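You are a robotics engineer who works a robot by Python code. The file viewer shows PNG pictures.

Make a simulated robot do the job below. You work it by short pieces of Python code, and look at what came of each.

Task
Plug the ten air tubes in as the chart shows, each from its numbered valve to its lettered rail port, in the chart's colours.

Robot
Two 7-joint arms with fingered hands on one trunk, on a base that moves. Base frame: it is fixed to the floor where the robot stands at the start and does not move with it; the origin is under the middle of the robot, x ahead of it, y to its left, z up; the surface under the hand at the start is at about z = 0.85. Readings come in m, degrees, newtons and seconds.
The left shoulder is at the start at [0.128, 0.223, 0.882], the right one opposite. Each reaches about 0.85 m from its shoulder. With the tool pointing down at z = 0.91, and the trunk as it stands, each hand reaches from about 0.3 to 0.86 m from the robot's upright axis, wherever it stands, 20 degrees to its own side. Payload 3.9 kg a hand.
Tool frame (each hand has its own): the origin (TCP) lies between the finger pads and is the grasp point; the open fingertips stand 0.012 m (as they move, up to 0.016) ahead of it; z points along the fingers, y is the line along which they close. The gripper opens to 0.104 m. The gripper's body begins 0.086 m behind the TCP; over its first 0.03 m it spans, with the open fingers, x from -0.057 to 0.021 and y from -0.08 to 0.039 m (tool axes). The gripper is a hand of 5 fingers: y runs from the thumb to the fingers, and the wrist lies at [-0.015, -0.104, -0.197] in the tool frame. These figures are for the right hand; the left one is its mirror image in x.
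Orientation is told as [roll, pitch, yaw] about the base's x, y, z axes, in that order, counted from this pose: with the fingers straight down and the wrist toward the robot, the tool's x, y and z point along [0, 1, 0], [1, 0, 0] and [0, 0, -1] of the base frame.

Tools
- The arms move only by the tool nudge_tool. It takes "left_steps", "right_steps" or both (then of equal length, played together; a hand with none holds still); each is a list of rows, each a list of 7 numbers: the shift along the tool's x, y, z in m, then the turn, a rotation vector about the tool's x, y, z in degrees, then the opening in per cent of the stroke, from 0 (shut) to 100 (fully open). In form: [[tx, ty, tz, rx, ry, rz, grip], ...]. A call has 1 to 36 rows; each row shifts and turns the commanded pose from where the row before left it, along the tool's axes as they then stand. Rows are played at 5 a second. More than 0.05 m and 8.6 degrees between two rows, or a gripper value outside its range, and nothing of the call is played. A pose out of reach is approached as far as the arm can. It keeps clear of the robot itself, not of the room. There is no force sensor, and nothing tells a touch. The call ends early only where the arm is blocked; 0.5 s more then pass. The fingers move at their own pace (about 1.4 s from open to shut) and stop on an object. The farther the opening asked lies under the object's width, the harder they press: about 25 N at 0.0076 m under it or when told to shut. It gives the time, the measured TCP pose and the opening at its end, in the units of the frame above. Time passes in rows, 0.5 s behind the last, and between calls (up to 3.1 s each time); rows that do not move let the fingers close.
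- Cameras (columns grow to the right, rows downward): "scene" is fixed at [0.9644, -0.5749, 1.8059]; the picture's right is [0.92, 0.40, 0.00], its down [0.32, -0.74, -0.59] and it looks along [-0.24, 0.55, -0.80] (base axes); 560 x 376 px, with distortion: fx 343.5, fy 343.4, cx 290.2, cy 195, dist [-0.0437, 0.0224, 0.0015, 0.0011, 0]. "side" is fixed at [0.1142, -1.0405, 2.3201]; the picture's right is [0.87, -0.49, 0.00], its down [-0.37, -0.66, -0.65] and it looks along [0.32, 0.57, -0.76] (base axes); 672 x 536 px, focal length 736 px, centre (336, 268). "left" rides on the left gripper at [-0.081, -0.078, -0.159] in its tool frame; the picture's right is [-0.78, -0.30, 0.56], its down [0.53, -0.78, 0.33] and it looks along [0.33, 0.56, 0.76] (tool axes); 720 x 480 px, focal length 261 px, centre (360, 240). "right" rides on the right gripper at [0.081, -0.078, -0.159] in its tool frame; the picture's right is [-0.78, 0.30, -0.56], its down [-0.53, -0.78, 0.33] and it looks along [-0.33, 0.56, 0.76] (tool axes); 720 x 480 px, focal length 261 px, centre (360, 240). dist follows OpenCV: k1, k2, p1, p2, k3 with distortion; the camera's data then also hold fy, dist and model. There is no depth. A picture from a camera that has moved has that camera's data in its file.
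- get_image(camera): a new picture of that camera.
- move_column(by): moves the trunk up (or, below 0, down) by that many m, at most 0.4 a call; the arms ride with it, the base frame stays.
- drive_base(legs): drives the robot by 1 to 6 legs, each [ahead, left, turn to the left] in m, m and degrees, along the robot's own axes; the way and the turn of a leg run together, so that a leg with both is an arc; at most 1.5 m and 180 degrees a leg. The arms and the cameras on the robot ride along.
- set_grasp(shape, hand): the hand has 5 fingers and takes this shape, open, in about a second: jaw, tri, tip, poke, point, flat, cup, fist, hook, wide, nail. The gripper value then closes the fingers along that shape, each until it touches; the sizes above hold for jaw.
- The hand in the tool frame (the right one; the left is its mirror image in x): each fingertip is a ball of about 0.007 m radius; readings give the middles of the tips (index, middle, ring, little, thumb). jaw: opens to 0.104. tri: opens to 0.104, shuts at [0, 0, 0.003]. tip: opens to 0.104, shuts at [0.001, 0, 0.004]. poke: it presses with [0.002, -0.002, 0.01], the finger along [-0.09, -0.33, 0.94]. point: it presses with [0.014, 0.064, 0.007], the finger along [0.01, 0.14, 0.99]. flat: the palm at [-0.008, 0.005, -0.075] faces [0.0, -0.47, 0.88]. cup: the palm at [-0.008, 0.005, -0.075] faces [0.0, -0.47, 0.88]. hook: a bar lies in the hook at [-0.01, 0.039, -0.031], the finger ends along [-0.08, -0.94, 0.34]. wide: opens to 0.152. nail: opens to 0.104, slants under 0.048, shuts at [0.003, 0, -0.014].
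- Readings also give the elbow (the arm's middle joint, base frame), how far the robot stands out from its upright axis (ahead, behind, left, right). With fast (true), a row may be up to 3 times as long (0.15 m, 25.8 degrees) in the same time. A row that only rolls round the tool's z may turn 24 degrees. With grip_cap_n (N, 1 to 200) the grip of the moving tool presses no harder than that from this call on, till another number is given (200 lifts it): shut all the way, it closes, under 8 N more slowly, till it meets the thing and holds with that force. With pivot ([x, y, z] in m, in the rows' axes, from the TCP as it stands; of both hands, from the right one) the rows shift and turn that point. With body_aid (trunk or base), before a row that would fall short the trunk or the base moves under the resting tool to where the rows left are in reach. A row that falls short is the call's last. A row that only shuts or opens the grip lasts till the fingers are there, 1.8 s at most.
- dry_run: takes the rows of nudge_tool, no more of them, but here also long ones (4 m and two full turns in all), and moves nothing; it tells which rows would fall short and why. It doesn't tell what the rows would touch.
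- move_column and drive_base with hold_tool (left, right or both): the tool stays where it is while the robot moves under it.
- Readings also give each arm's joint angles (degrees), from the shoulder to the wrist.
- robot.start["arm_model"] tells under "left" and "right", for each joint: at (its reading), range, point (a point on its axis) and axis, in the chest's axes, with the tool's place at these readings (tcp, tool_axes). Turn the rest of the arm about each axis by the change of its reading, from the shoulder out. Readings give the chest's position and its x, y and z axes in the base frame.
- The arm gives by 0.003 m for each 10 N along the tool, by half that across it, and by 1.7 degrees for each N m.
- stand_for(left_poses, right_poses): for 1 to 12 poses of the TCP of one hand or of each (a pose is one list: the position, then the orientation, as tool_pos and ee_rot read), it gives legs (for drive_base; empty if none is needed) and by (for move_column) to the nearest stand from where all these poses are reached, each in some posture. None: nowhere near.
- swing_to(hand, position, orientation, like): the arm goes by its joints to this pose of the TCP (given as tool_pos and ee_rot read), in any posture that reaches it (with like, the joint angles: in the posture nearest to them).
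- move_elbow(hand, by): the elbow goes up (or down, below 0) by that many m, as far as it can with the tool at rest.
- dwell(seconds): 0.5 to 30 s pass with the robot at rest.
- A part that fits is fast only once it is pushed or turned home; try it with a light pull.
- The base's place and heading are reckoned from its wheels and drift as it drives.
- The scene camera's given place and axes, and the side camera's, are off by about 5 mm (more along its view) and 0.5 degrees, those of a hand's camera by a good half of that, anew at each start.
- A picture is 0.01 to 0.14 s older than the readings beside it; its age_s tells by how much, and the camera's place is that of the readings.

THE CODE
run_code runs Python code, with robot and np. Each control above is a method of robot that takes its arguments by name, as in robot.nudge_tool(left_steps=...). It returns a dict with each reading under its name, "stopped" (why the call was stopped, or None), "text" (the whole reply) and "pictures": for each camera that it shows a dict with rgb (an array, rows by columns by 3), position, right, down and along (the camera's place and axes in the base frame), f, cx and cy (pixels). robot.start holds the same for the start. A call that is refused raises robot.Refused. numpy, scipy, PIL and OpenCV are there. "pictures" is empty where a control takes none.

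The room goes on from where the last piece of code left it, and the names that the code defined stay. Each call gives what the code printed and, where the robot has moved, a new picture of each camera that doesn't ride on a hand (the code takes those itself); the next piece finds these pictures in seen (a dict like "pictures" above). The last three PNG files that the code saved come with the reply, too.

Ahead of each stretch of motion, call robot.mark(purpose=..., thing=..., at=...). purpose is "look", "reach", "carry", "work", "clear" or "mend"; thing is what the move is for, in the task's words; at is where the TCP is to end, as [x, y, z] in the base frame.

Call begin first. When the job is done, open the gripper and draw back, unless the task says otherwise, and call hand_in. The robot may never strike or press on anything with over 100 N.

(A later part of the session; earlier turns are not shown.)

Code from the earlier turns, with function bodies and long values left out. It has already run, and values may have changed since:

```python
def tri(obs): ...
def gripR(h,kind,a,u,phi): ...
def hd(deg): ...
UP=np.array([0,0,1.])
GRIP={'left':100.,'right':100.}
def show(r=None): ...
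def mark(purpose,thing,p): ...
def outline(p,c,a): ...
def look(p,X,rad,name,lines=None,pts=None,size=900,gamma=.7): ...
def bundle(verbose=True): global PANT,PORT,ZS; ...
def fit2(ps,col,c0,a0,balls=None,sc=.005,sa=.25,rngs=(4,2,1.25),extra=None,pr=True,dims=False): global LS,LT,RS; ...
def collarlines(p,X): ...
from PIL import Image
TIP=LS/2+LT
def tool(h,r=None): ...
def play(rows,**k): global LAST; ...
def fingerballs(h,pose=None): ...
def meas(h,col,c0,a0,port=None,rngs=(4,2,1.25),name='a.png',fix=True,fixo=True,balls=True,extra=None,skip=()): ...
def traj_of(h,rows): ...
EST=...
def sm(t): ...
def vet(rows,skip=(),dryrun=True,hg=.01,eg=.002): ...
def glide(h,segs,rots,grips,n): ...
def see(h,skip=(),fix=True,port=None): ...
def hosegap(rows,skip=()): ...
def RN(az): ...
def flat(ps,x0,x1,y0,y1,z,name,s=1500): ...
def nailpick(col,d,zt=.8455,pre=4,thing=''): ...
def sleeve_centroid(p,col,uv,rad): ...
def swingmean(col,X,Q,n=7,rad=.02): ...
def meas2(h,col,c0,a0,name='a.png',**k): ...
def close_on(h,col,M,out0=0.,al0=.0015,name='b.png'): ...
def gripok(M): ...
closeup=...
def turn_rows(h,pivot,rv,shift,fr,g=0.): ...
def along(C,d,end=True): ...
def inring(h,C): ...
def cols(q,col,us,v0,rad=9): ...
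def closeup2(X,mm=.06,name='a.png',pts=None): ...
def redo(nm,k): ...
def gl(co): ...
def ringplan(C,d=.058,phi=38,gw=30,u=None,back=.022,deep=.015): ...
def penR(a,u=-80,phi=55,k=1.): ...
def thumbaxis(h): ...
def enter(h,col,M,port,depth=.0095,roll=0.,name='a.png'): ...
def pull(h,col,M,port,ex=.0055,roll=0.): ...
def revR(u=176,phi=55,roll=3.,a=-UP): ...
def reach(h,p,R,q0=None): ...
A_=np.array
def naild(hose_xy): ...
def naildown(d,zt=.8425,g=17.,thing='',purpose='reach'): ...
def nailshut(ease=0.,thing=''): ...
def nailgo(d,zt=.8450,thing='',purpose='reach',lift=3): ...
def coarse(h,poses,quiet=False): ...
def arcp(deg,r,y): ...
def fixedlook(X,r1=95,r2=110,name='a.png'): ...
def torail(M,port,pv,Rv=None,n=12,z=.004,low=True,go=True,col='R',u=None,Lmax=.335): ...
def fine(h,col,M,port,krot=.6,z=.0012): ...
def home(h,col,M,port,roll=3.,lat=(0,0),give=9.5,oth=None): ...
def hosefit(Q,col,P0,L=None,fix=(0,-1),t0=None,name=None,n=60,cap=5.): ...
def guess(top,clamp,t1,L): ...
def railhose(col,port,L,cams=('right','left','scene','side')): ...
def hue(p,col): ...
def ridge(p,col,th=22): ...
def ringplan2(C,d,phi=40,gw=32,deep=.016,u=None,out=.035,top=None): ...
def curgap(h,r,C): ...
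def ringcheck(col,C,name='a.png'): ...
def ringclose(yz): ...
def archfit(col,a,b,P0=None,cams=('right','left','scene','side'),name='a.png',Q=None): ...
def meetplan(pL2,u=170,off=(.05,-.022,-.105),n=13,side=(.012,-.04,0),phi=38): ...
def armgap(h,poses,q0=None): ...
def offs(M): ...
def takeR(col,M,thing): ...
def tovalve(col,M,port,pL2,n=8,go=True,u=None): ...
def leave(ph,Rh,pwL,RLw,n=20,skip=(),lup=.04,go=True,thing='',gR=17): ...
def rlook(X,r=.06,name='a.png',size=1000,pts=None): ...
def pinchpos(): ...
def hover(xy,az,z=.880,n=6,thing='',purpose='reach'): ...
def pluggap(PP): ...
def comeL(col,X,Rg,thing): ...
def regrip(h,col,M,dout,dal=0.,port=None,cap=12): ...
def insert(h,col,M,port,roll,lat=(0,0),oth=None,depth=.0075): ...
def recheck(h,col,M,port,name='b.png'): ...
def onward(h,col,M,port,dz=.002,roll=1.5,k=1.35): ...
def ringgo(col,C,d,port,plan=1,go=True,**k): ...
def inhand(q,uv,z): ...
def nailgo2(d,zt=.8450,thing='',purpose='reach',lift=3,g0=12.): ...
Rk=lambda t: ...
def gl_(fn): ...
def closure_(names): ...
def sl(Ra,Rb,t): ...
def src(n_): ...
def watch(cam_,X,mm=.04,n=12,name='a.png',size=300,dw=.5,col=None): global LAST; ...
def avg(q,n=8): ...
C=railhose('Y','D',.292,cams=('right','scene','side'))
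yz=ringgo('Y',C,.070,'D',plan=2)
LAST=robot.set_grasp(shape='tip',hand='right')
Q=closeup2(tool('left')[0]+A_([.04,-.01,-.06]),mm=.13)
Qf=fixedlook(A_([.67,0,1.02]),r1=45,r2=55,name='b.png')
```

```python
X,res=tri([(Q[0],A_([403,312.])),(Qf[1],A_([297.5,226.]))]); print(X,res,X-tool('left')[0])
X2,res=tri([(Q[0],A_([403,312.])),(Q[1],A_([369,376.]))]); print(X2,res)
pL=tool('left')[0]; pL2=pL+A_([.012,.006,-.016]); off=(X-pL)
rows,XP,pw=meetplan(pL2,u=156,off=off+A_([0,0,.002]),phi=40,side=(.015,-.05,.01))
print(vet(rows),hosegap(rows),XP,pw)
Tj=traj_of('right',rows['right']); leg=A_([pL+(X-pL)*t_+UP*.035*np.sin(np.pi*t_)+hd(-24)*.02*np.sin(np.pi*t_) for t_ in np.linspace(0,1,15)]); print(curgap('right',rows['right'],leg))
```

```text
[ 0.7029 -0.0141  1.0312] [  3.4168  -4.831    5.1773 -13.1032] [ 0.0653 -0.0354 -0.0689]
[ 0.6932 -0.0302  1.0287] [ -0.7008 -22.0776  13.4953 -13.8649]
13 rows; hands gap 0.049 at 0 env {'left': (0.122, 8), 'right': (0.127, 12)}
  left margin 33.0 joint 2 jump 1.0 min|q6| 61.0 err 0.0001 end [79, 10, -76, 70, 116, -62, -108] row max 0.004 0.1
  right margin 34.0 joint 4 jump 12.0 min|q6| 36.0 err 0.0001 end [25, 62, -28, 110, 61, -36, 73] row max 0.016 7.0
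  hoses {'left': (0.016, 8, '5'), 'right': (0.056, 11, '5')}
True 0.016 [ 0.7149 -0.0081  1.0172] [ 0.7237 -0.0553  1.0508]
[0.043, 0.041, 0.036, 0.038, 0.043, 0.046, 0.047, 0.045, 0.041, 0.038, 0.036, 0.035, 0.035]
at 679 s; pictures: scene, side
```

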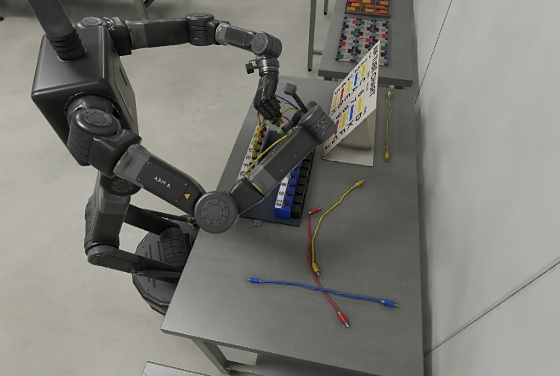

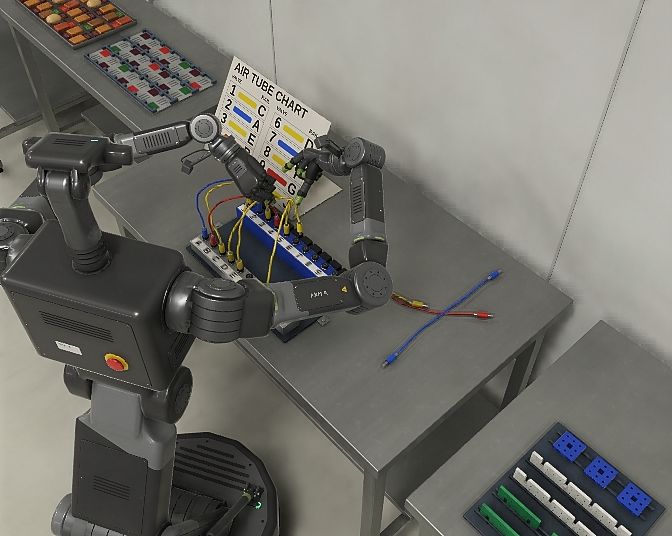

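```python
Q=closeup2(A_([.685,-.005,1.0]),mm=.08); Qf=fixedlook(A_([.67,0,1.02]),r1=45,r2=35,name='b.png')
```

```text
at 682 s; pictures: a.png, b.png
```

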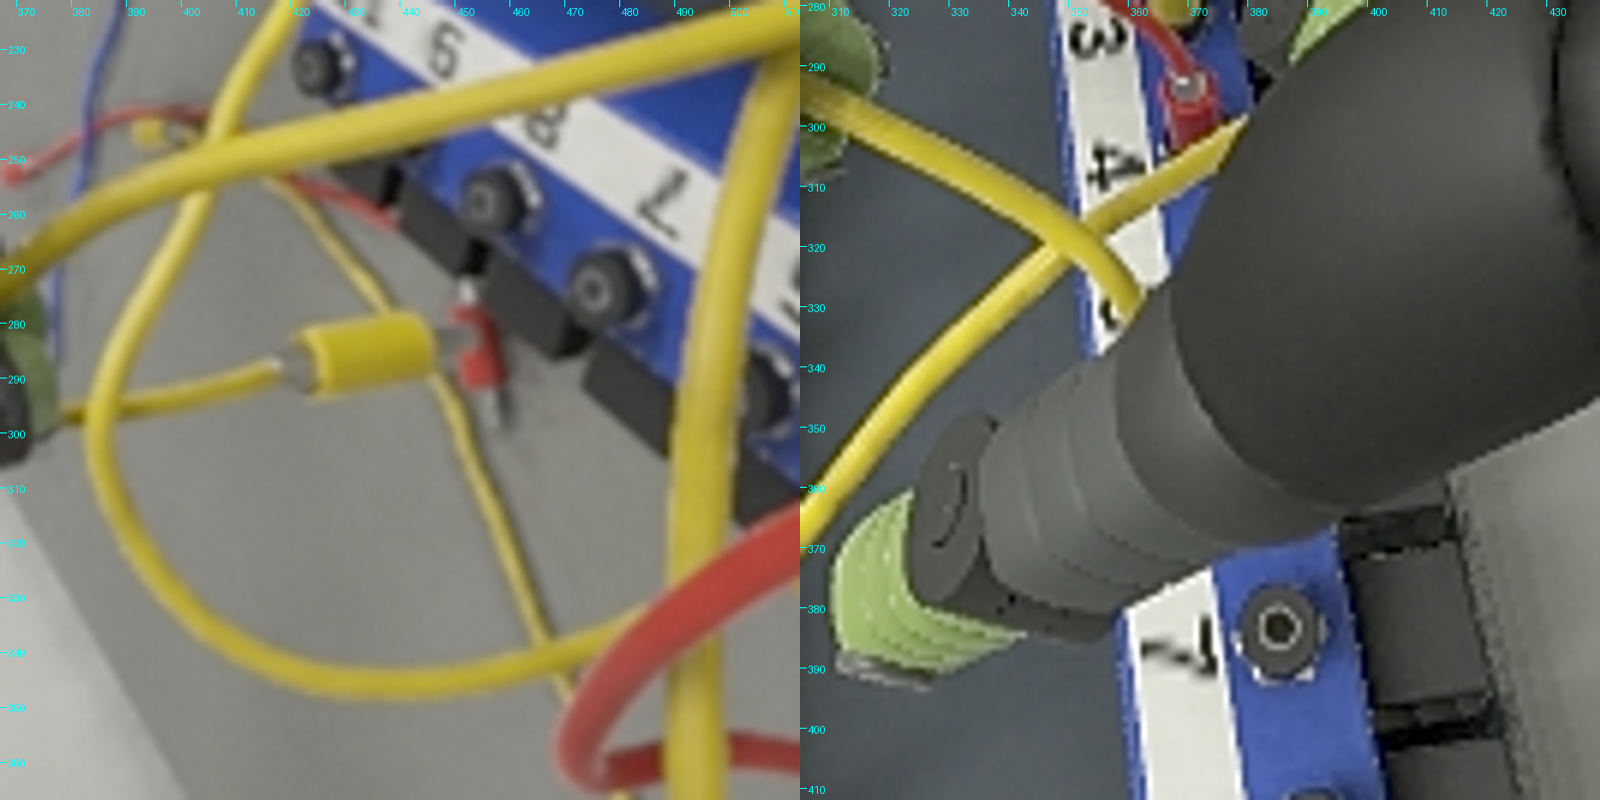

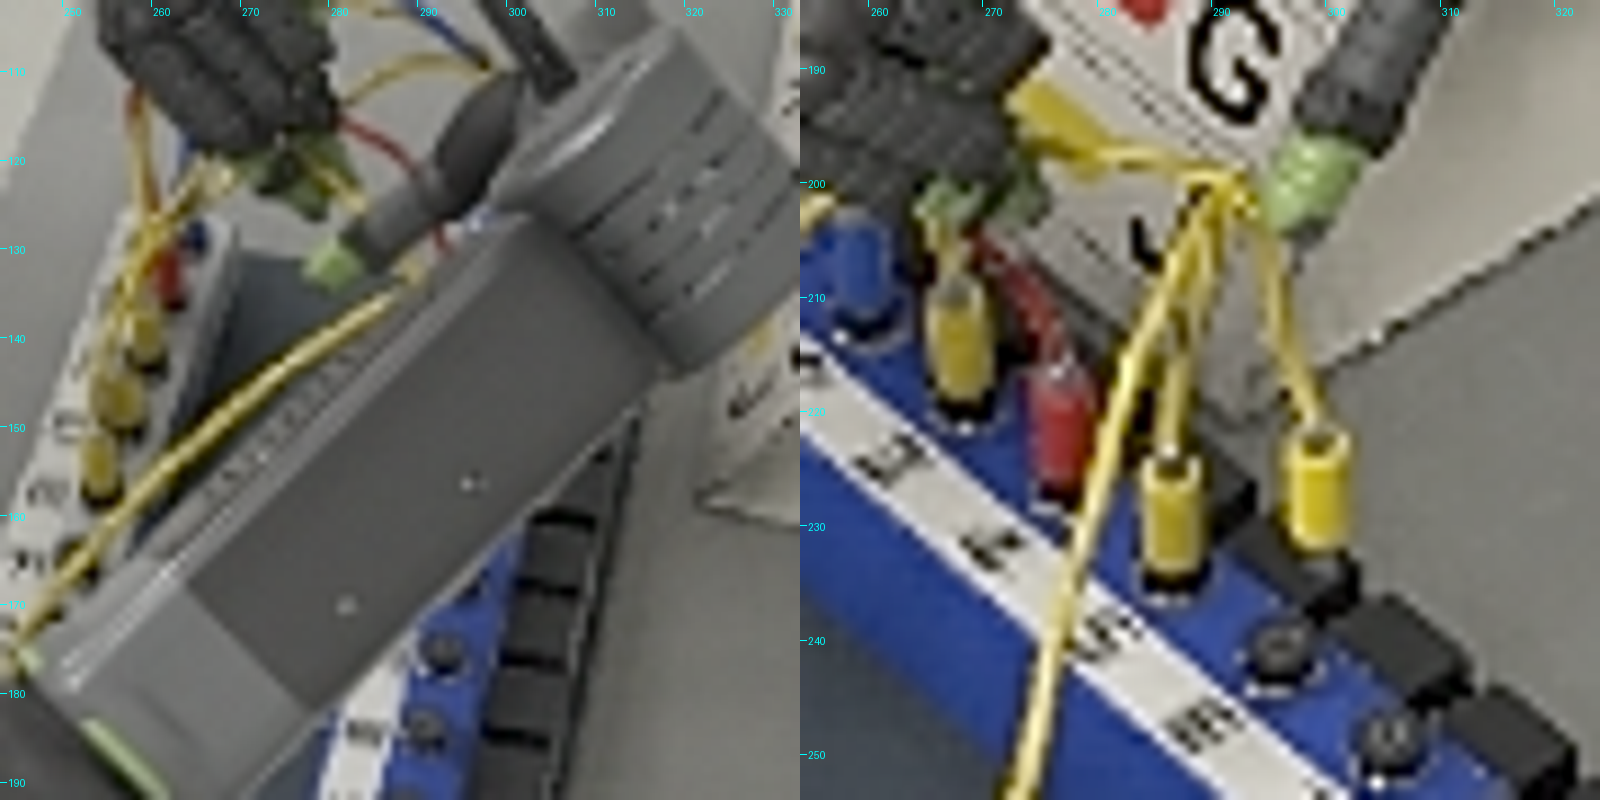

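```python
X,res=tri([(Q[0],A_([432,285.5])),(Qf[1],A_([299.3,226.8]))]); print(X,res,X-tool('left')[0])
pL=tool('left')[0]; pL2=pL+A_([.008,.004,-.016]); off=(X-pL)
rows,XP,pw=meetplan(pL2,u=156,off=off+A_([0,0,.002]),phi=40,side=(.015,-.05,.01))
print(vet(rows),hosegap(rows),XP,pw)
leg=A_([pL+(X-pL)*t_+UP*.035*np.sin(np.pi*t_)+hd(-24)*.02*np.sin(np.pi*t_) for t_ in np.linspace(0,1,15)]); print(curgap('right',rows['right'],leg))
```

```text
[ 0.6856 -0.02    0.9989] [ 0.0444 -0.0652  0.0864 -0.1608] [ 0.048  -0.0413 -0.1012]
13 rows; hands gap 0.049 at 0 env {'left': (0.123, 8), 'right': (0.092, 12)}
  left margin 34.0 joint 2 jump 1.0 min|q6| 61.0 err 0.0001 end [79, 11, -76, 71, 115, -62, -107] row max 0.004 0.1
  right margin 31.0 joint 4 jump 13.0 min|q6| 31.0 err 0.0002 end [17, 63, -26, 113, 56, -31, 75] row max 0.018 7.0
  hoses {'left': (0.017, 8, '5'), 'right': (0.054, 9, '5')}
True 0.017 [ 0.6936 -0.016   0.9849] [ 0.7023 -0.0632  1.0186]
[0.051, 0.051, 0.047, 0.048, 0.05, 0.049, 0.046, 0.045, 0.045, 0.042, 0.04, 0.039, 0.039]
at 682 s; pictures: scene, side
```

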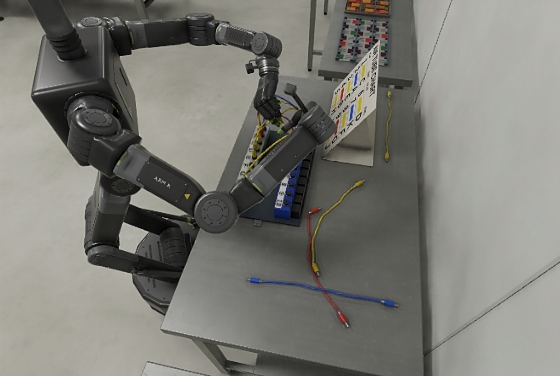

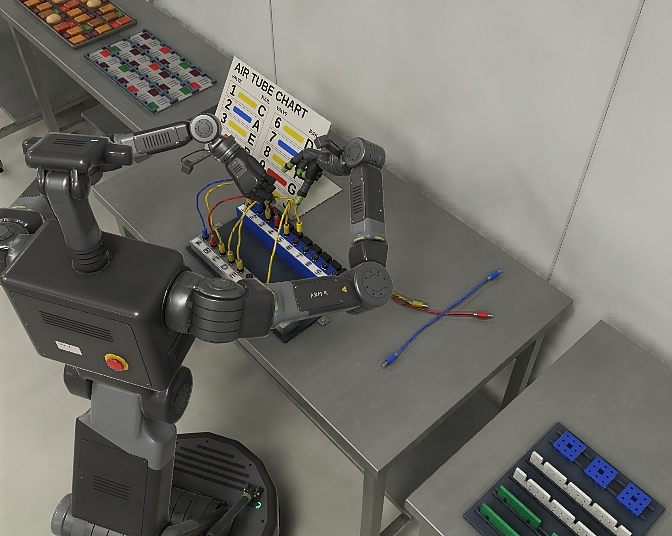

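```python
mark('reach','yellow tube, plug for valve 6',pw); play(rows,grip_cap_n=8); EST['left']=EST['right']=None; show()
Q=closeup2(XP,mm=.07)
```

```text
left: p [0.6454 0.0238 1.0834] open 0.0002 q [78.8, 11.1, -75.7, 72.2, 114.8, -61.7, -106.3] elbow [0.311 0.296 1.211]
right: p [ 0.7026 -0.0633  1.029 ] open 0.0437 q [15.1, 61.8, -24.2, 113.3, 55.0, -31.5, 74.8] elbow [ 0.467 -0.506  1.115]
t 685.4 stopped None chest z 1.2681
at 686 s; pictures: scene, side, a.png
```

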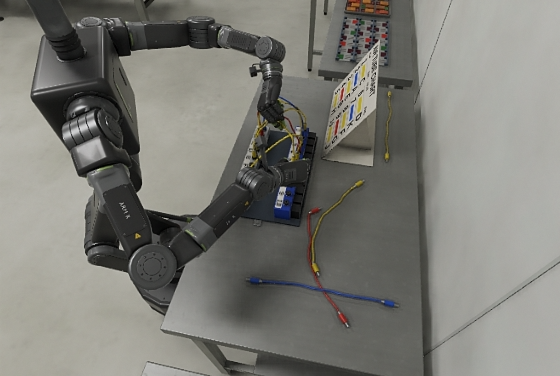

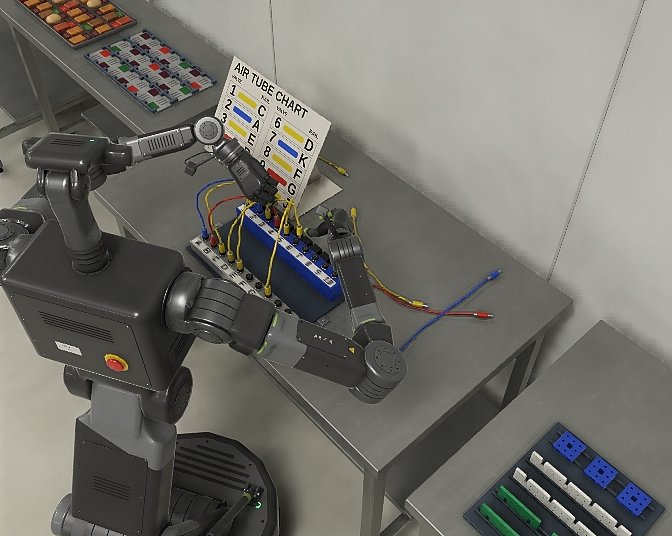

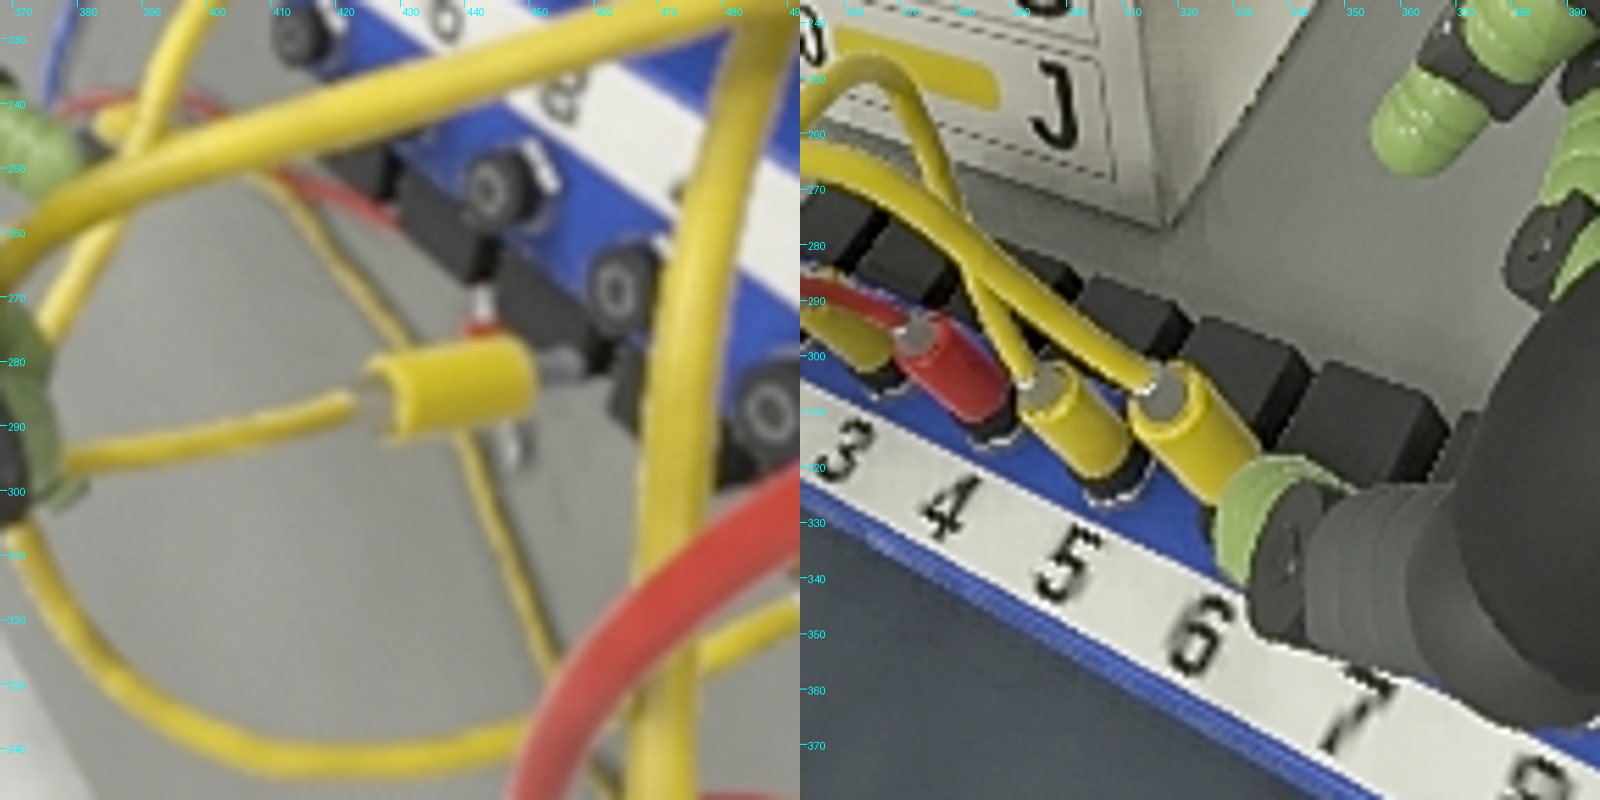

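```python
Q=[see('left',fix=True),see('right',fix=True)]
X,res=tri([(Q[0],A_([438,284.])),(Q[1],A_([324,315.]))]); print(X,res)
M=meas('right','Y',X,-UP,rngs=(6,3,2,1.25),name=None); M=meas('right','Y',M['c'],M['a'],name='a.png')
```

```text
[ 0.6902 -0.0139  0.9764] [ 0.2229 -0.5849 -0.0158 -0.5317]
fit [ 0.6899 -0.014   0.9773] [-0.017  0.008 -1.   ] [[45, 0, 13], [44, 23, 9]] [[0.17, None, -0.24], [0.02, 0.14, -0.49]]
right in hand: c [-13.   -3.2  70.8] a [-0.815 -0.024  0.579] phi 54.6 | outward 47.3 along 49.6
cams [(10, [3.1, 0.1, 0.6]), (14, [0.3, -0.8, 0.0])] open 0.0437
fit [ 0.6899 -0.0139  0.9775] [-0.02   0.005 -1.   ] [[44, 0, 13], [43, 22, 9]] [[0.16, None, -0.12], [0.08, 0.16, -0.4]]
right in hand: c [-12.8  -3.2  70.8] a [-0.816 -0.028  0.577] phi 54.7 | outward 47.5 along 49.3
cams [(10, [3.1, 0.1, 0.6]), (14, [0.3, -0.7, -0.0])] open 0.0437
at 686 s; pictures: a.png
```

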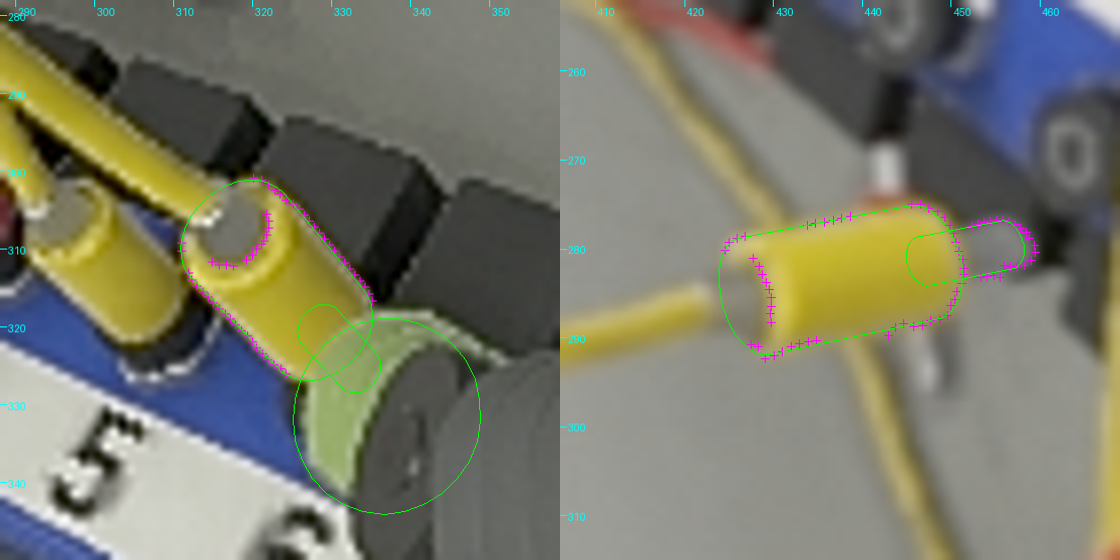

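```python
M=takeR('Y',M,'yellow tube, plug for valve 6')
```

```text
7 rows; hands gap 0.082 at 1 env {'right': (0.043, 4)}
  right margin 31.0 joint 4 jump 4.0 min|q6| 32.0 err 0.0001 end [17, 50, -29, 108, 45, -34, 76] row max 0.024 0.6
  hoses {'right': (0.047, 6, '5')}
fit [ 0.6899 -0.0136  0.9775] [-0.013  0.006 -1.   ] [[48, 0, 17], [38, 20, 10]] [[0.08, None, -0.18], [-0.05, 0.17, -0.48]]
right in hand: c [-1.9 -0.   4.8] a [-0.815  0.008  0.579] phi 54.6 | outward -0.1 along 2.3
cams [(5, [2.5, 0.6, 1.9]), (14, [0.3, -0.7, -0.0])] open 0.0208
shift [-0.2  0.  -1.3]
fit [ 0.6895 -0.0131  0.978 ] [ 0.026  0.031 -0.999] [[43, 0, 18], [45, 22, 9]] [[0.04, None, -0.79], [-0.02, 0.03, -0.39]]
right in hand: c [ 0.4 -0.2  4.4] a [-0.803  0.052  0.593] phi 53.5 | outward 0.9 along 0.2
cams [(6, [2.0, 0.1, 0.8]), (14, [0.3, -0.7, -0.0])] open 0.0104
plug moved [-0.4  0.5  0.5]
True
at 691 s; pictures: scene, side, a.png, b.png
```

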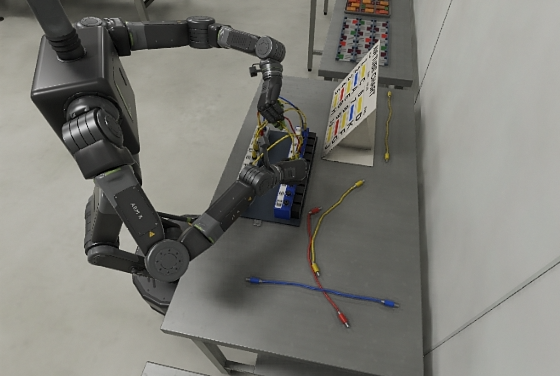

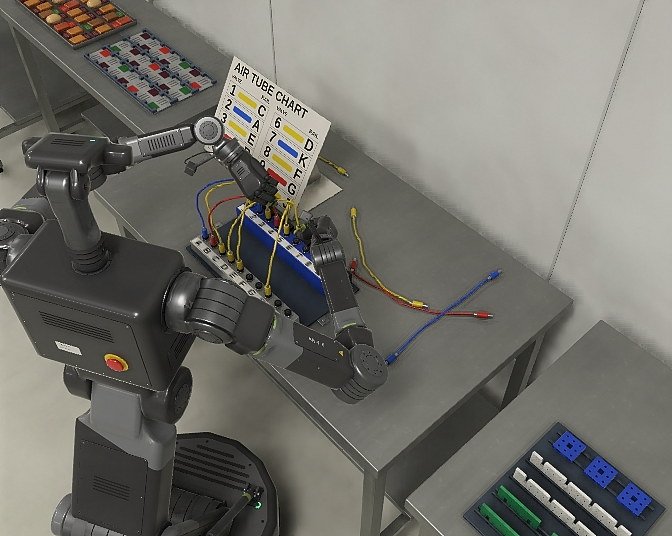

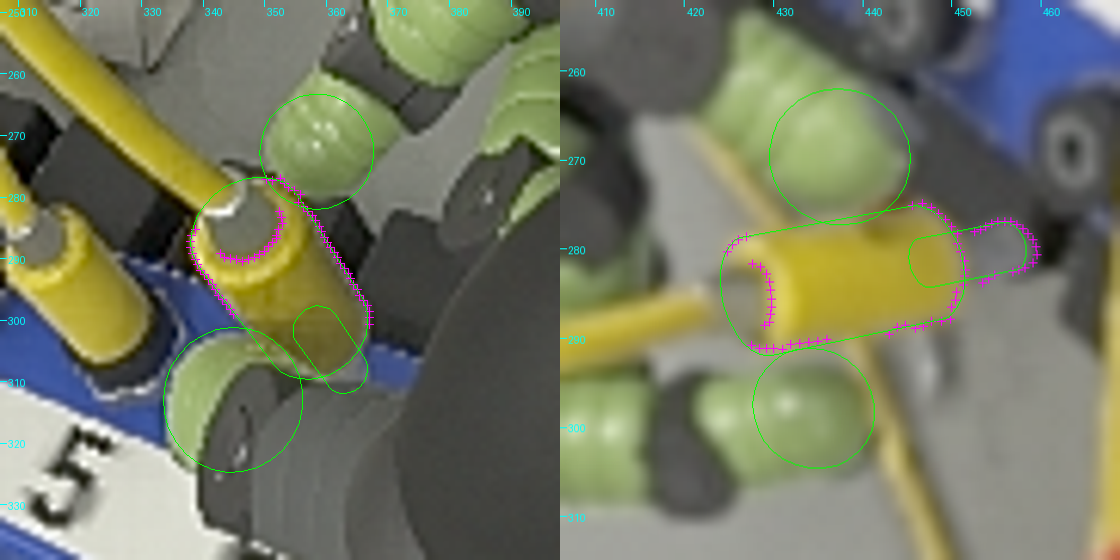

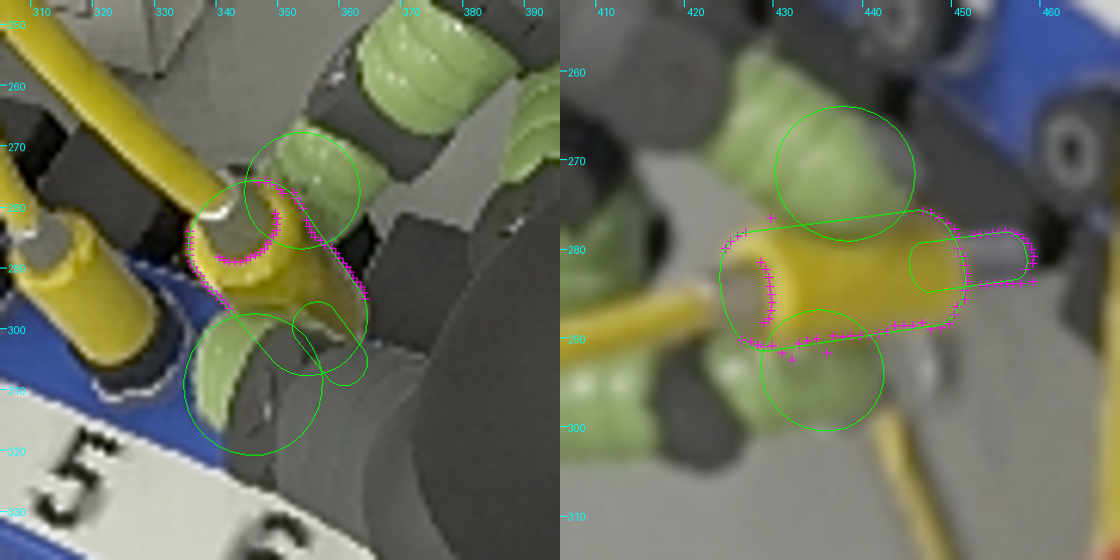

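```python
M=tovalve('Y',M,'6',A_([.648,.025,1.064]))
```

```text
8 rows; hands gap 0.062 at 6 env {'right': (0.021, 7), 'left': (0.103, 7)}
  right margin 35.0 joint 4 jump 1.0 min|q6| 35.0 err 0.0002 end [19, 45, -31, 104, 43, -36, 75] row max 0.008 0.6
  left margin 33.0 joint 2 jump 1.0 min|q6| 61.0 err 0.0001 end [77, 10, -76, 70, 114, -61, -109] row max 0.004 0.0
  hoses {'right': (0.029, 5, '5'), 'left': (0.01, 6, '5')}
hands gap at home 0.064
fit [0.6933 0.0068 0.9525] [-0.032 -0.05  -0.998] [[29, 0, 17], [10, 23, 0]] [[0.08, None, -0.04], [-0.15, -0.08, None]]
right in hand: c [0.1 0.7 5.6] a [-0.832  0.007  0.555] phi 56.3 | outward 1.7 along 1.0
tip - port [ 0.4 -0.4  2.7] tilt 3.4 cams [(6, [2.9, 1.5, 1.2]), (12, [0.8, -0.3, 0.5])] open 0.0103
at 693 s; pictures: scene, side, a.png
```

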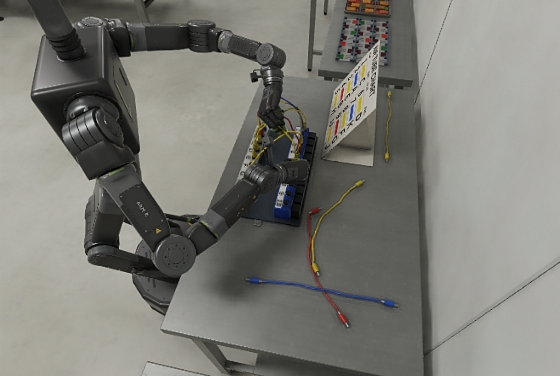

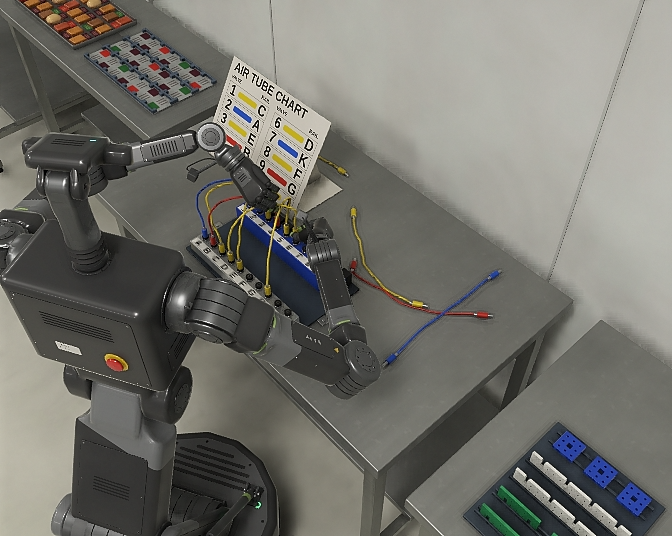

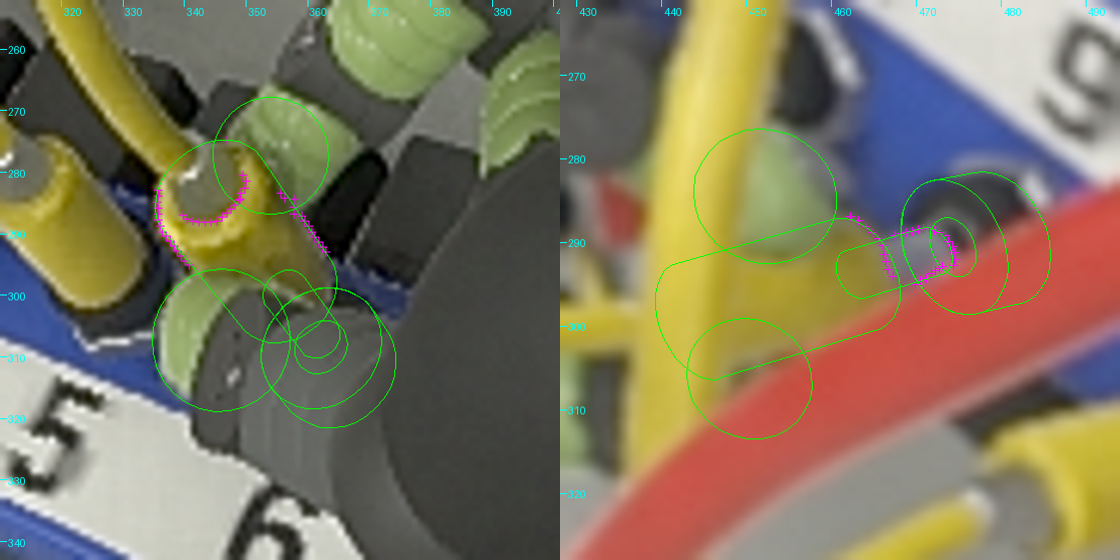

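```python
M=insert('right','Y',M,'6',5,oth=(0.003,-.003,-.008))
```

```text
fit [0.6938 0.0073 0.9505] [-0.143 -0.018 -0.99 ] [[31, 0, 16], [10, 8, 0]] [[-0.01, None, -0.05], [-0.05, 0.07, None]]
right in hand: c [3.  0.9 4.4] a [-0.798 -0.113  0.592] phi 53.4 | outward 2.4 along -2.0
tip - port [-2.   0.9  1. ] tilt 8.3 cams [(7, [2.5, 0.4, 1.0]), (12, [0.5, -0.3, 0.4])] open 0.0094
give [ 0.9 -0.6  5.3] turn [ 0.09 -0.12 -0.04]
not pushed home
[[0.001, 0.0094, 0.0046], [0.0031, -0.0111, 0.0018]]
at 694 s; pictures: scene, side, b.png
```

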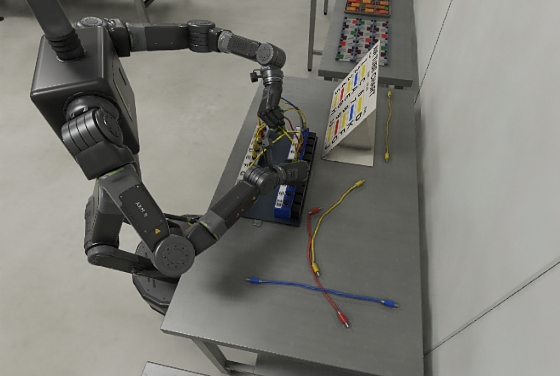

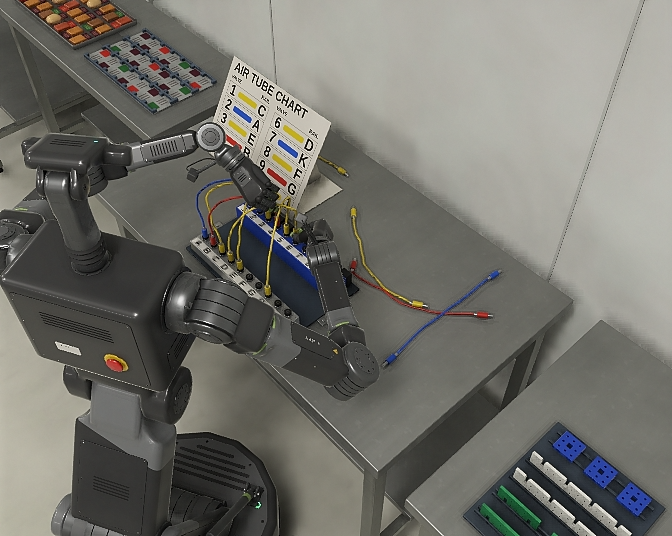

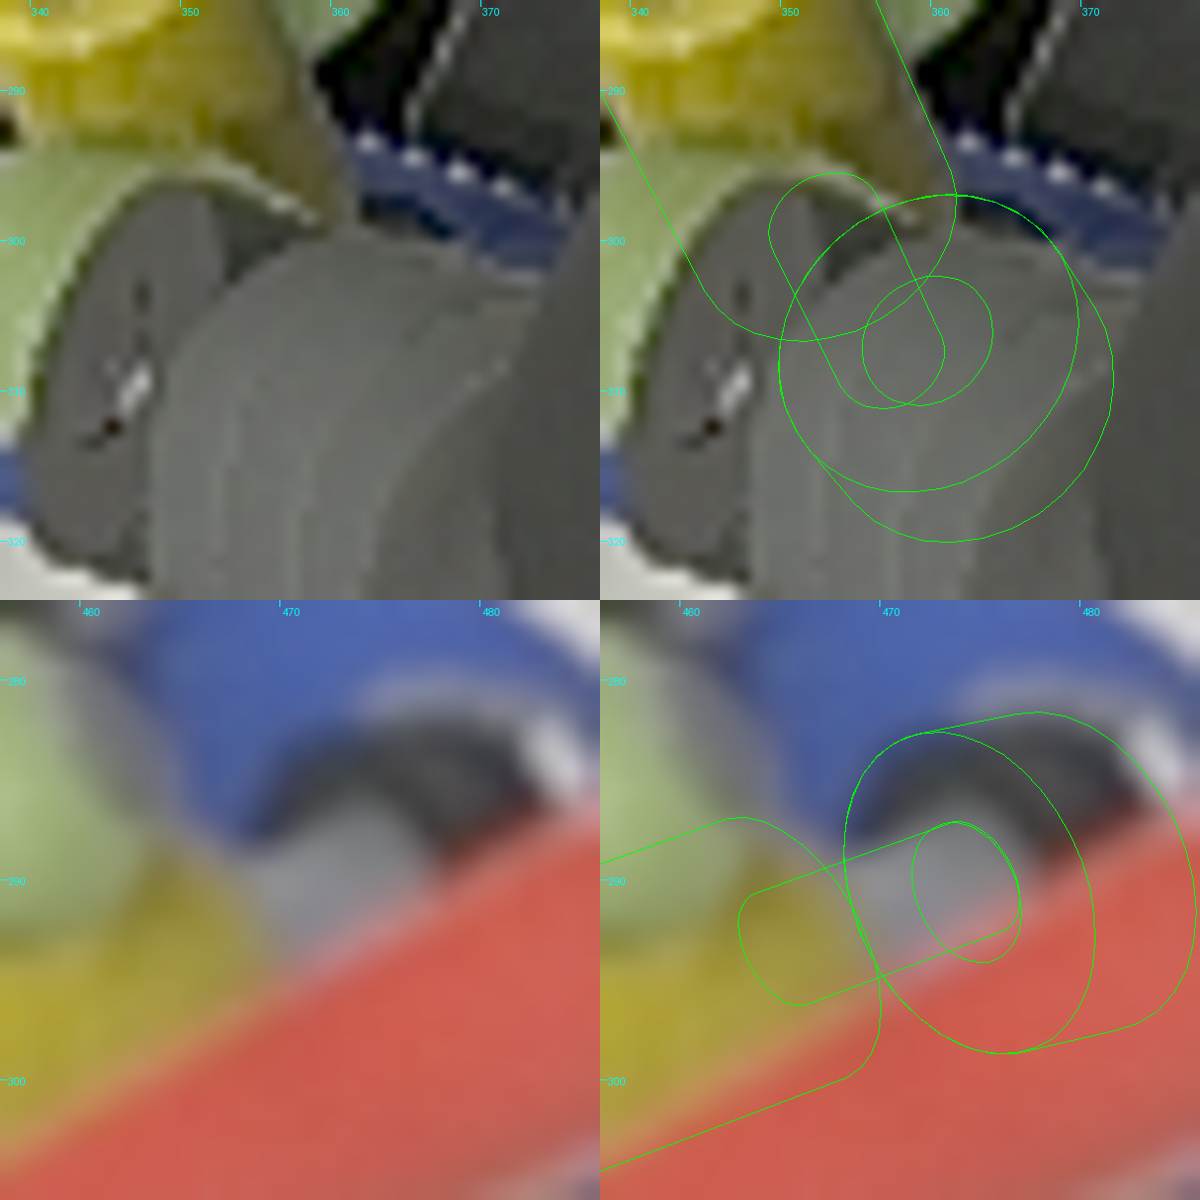

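```python
pL,RL=tool('left'); RL2=gripR('left','rev',-UP,hd(164),40); pr,Rr_=tool('right')
rows={'left':glide('left',[(A_([.003,-.002,-.008]),0,4,2)],[(RL2,0,4,2)],[(4,0)],4),'right':glide('right',[(UP*.0085,0,3,1.5)],[],[(4,0)],4)}
if vet(rows) and hosegap(rows)>.002:
    mark('mend','yellow tube, plug off the rim of valve 6',pr+UP*.0085); play(rows)
    M=meas('right','Y',PORT['6']+UP*.028,-UP,port='6',rngs=(6,3,2,1.25))
```

```text
4 rows; hands gap 0.061 at 3 env {'left': (0.095, 3), 'right': (0.013, 0)}
  left margin 34.0 joint 2 jump 4.0 min|q6| 53.0 err 0.0001 end [77, 12, -79, 76, 109, -53, -98] row max 0.003 3.0
  right margin 40.0 joint 4 jump 1.0 min|q6| 34.0 err 0.0 end [19, 45, -31, 104, 42, -35, 74] row max 0.005 0.0
  hoses {'left': (0.003, 3, '5'), 'right': (0.029, 2, '5')}
fit [0.6918 0.0073 0.9509] [ 0.001 -0.042 -0.999] [[22, 0, 17], [36, 17, 0]] [[0.21, None, -0.07], [-0.02, 0.08, None]]
right in hand: c [0.4 0.1 5.8] a [-0.827  0.031  0.561] phi 55.8 | outward 2.0 along 0.9
tip - port [-0.2  0.3  1.1] tilt 2.4 cams [(5, [2.3, 0.3, 1.4]), (14, [0.4, -0.5, 0.4])] open 0.0066
at 696 s; pictures: scene, side, a.png
```

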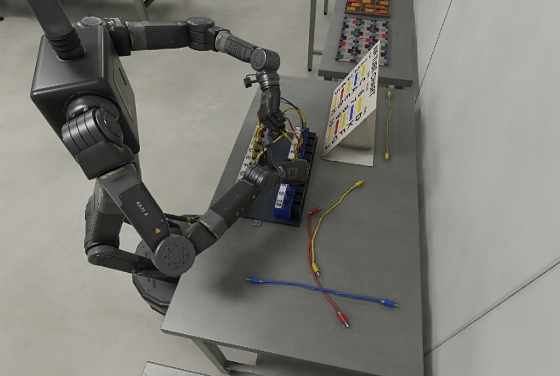

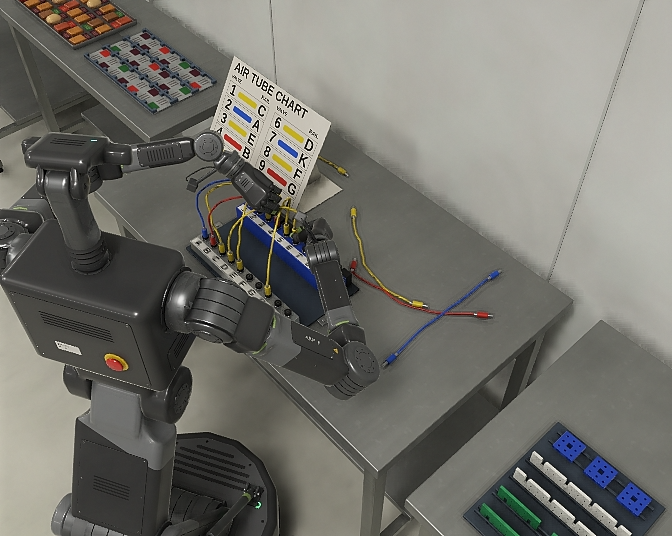

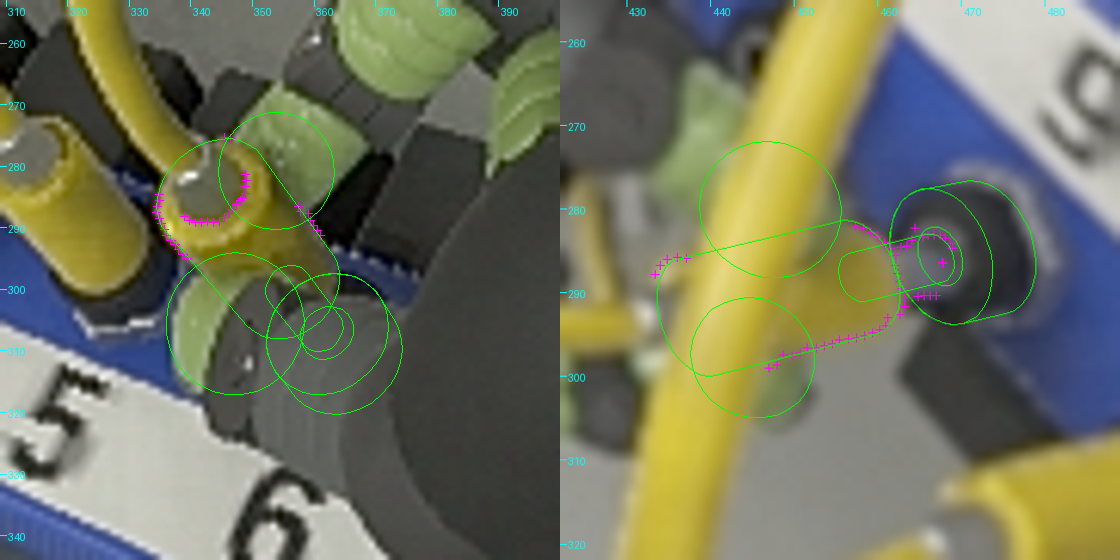

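```python
Qa=[avg(see('right',fix=False,port='6')),avg(see('left',fix=False,port='6'))]
for a0 in ([0,0,-1],[-.06,0,-1],[.04,-.05,-1]):
    c_,a_,Es=fit2(Qa,'Y',M['c'],A_(a0,float),fingerballs('right'),rngs=(2,1.25,1.)); print('  tip',((c_+a_*TIP-PORT['6'])*1e3).round(1))
M2=dict(M); M2['Q']=Qa; closeup(M2,'6',name='a.png')
ims=[look(Qa[0],M['c']-UP*.005,32,None,size=800,gamma=.6).resize((800,800)),look(Qa[0],M['c']-UP*.005,32,None,size=800,gamma=.6,lines=outline(Qa[0],M['c'],M['a'])+collarlines(Qa[0],PORT['6'])+outline(Qa[0],PORT['5']+UP*.0125,-UP)+collarlines(Qa[0],PORT['5'])).resize((800,800))]
W_=Image.new('RGB',(1600,800)); [W_.paste(i,(800*j,0)) for j,i in enumerate(ims)]; W_.save('b.png')
```

```text
fit [0.6918 0.0073 0.9509] [-0.    -0.046 -0.999] [[22, 0, 18], [34, 11, 0]] [[0.19, None, -0.03], [0.04, -0.23, None]]
  tip [-0.3  0.2  1.1]
fit [0.6919 0.0073 0.9508] [ 0.    -0.048 -0.999] [[22, 0, 18], [35, 11, 0]] [[0.19, None, -0.02], [-0.01, -0.25, None]]
  tip [-0.3  0.1  1.1]
fit [0.6919 0.0073 0.9509] [-0.    -0.049 -0.999] [[22, 0, 18], [34, 10, 0]] [[0.19, None, -0.02], [0.02, -0.15, None]]
  tip [-0.3  0.1  1.1]
at 696 s; pictures: a.png, b.png
```

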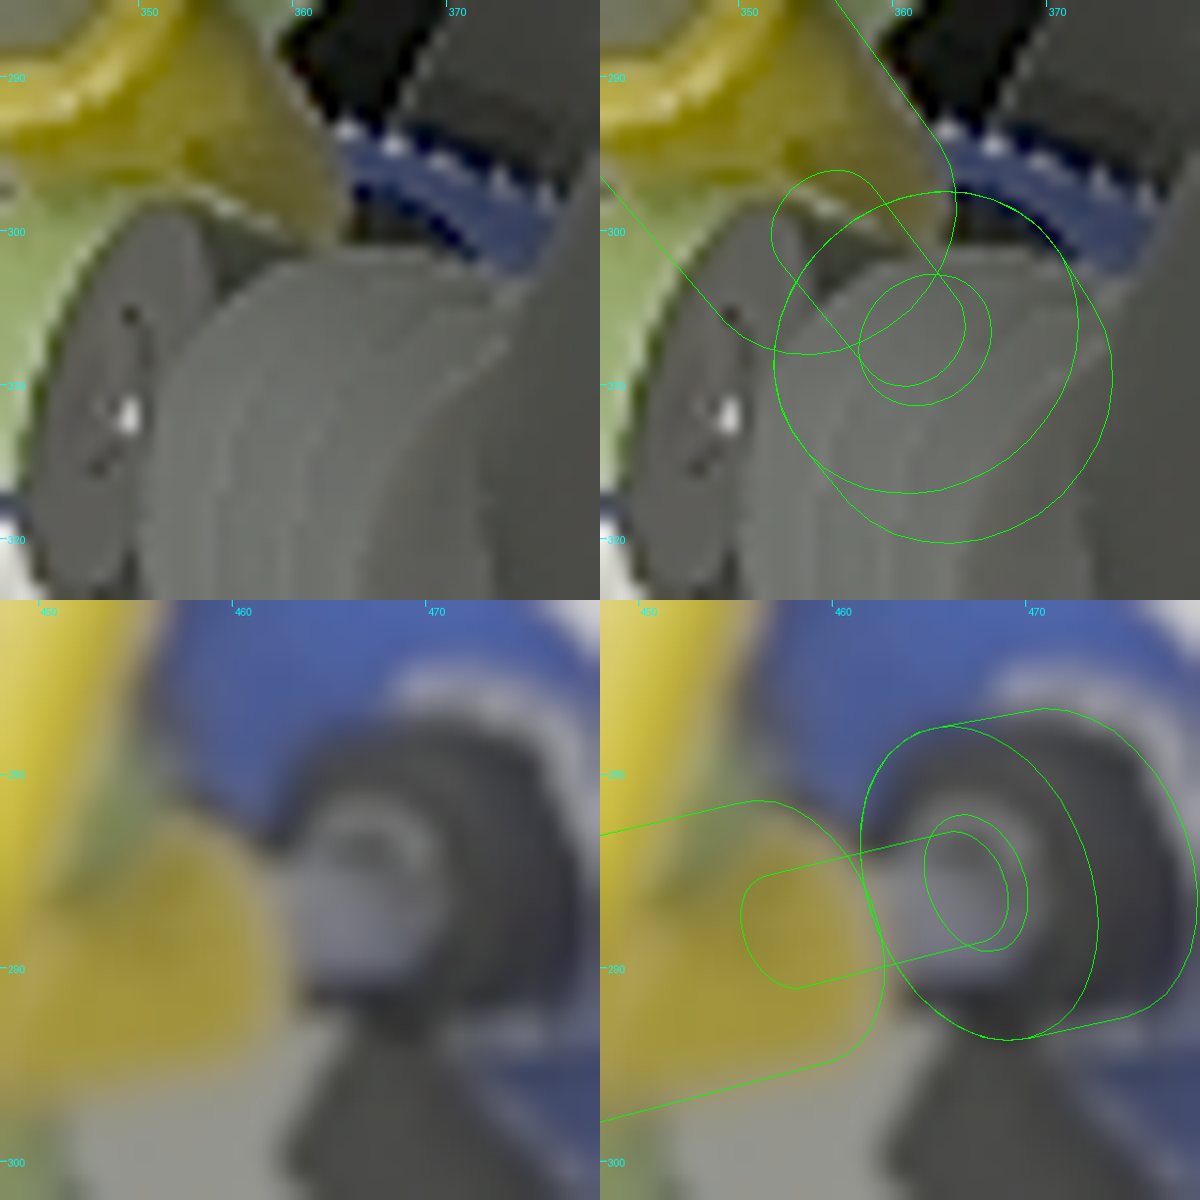

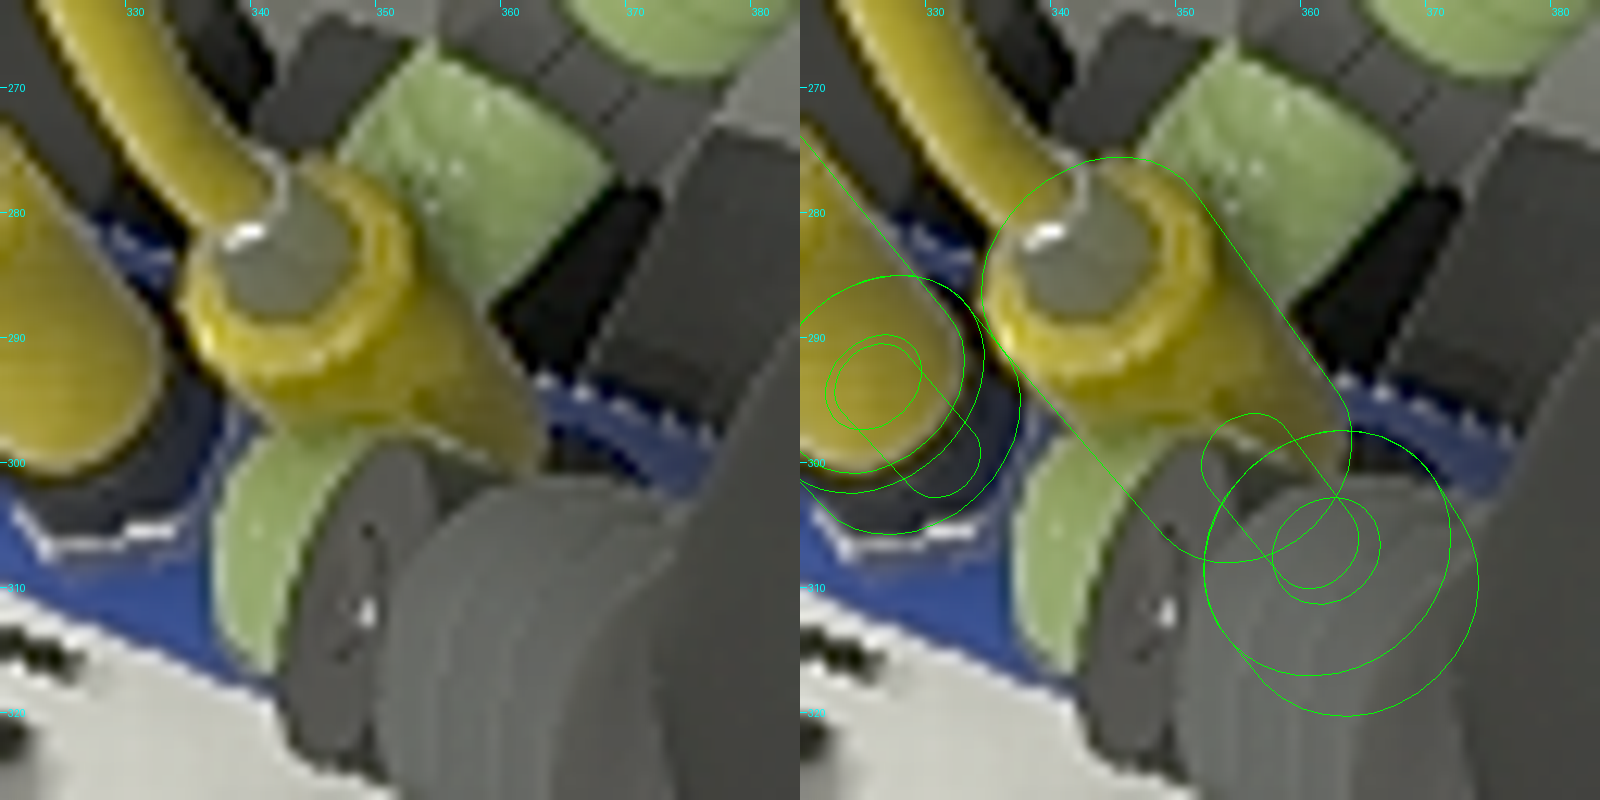

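```python
M['err']=A_([.0003,.00145,.0011])
M=enter('right','Y',M,'6',depth=.0075,roll=.7,name='a.png'); print(np.array(LAST['right_fingertips'])[[0,4]].tolist()); closeup(M,'6')
```

```text
fit [0.6919 0.0058 0.9457] [-0.027 -0.068 -0.997] [[23, 0, 17], [36, 0, 0]] [[0.18, None, -0.02], [0.1, None, None]]
right in hand: c [1.4 0.2 5.2] a [-0.841 -0.009  0.54 ] phi 57.3 | outward 2.1 along -0.3
tip - port [-0.9 -1.9 -4.1] tilt 4.2 cams [(6, [2.1, 0.6, 1.7]), (14, [0.4, -0.5, 0.4])] open 0.0072
give [ 0.4 -0.4  2.2] turn [0.24 0.29 0.01]
[[0.001, 0.0094, 0.0046], [0.0011, -0.0116, 0.0028]]
at 697 s; pictures: scene, side, a.png, b.png
```

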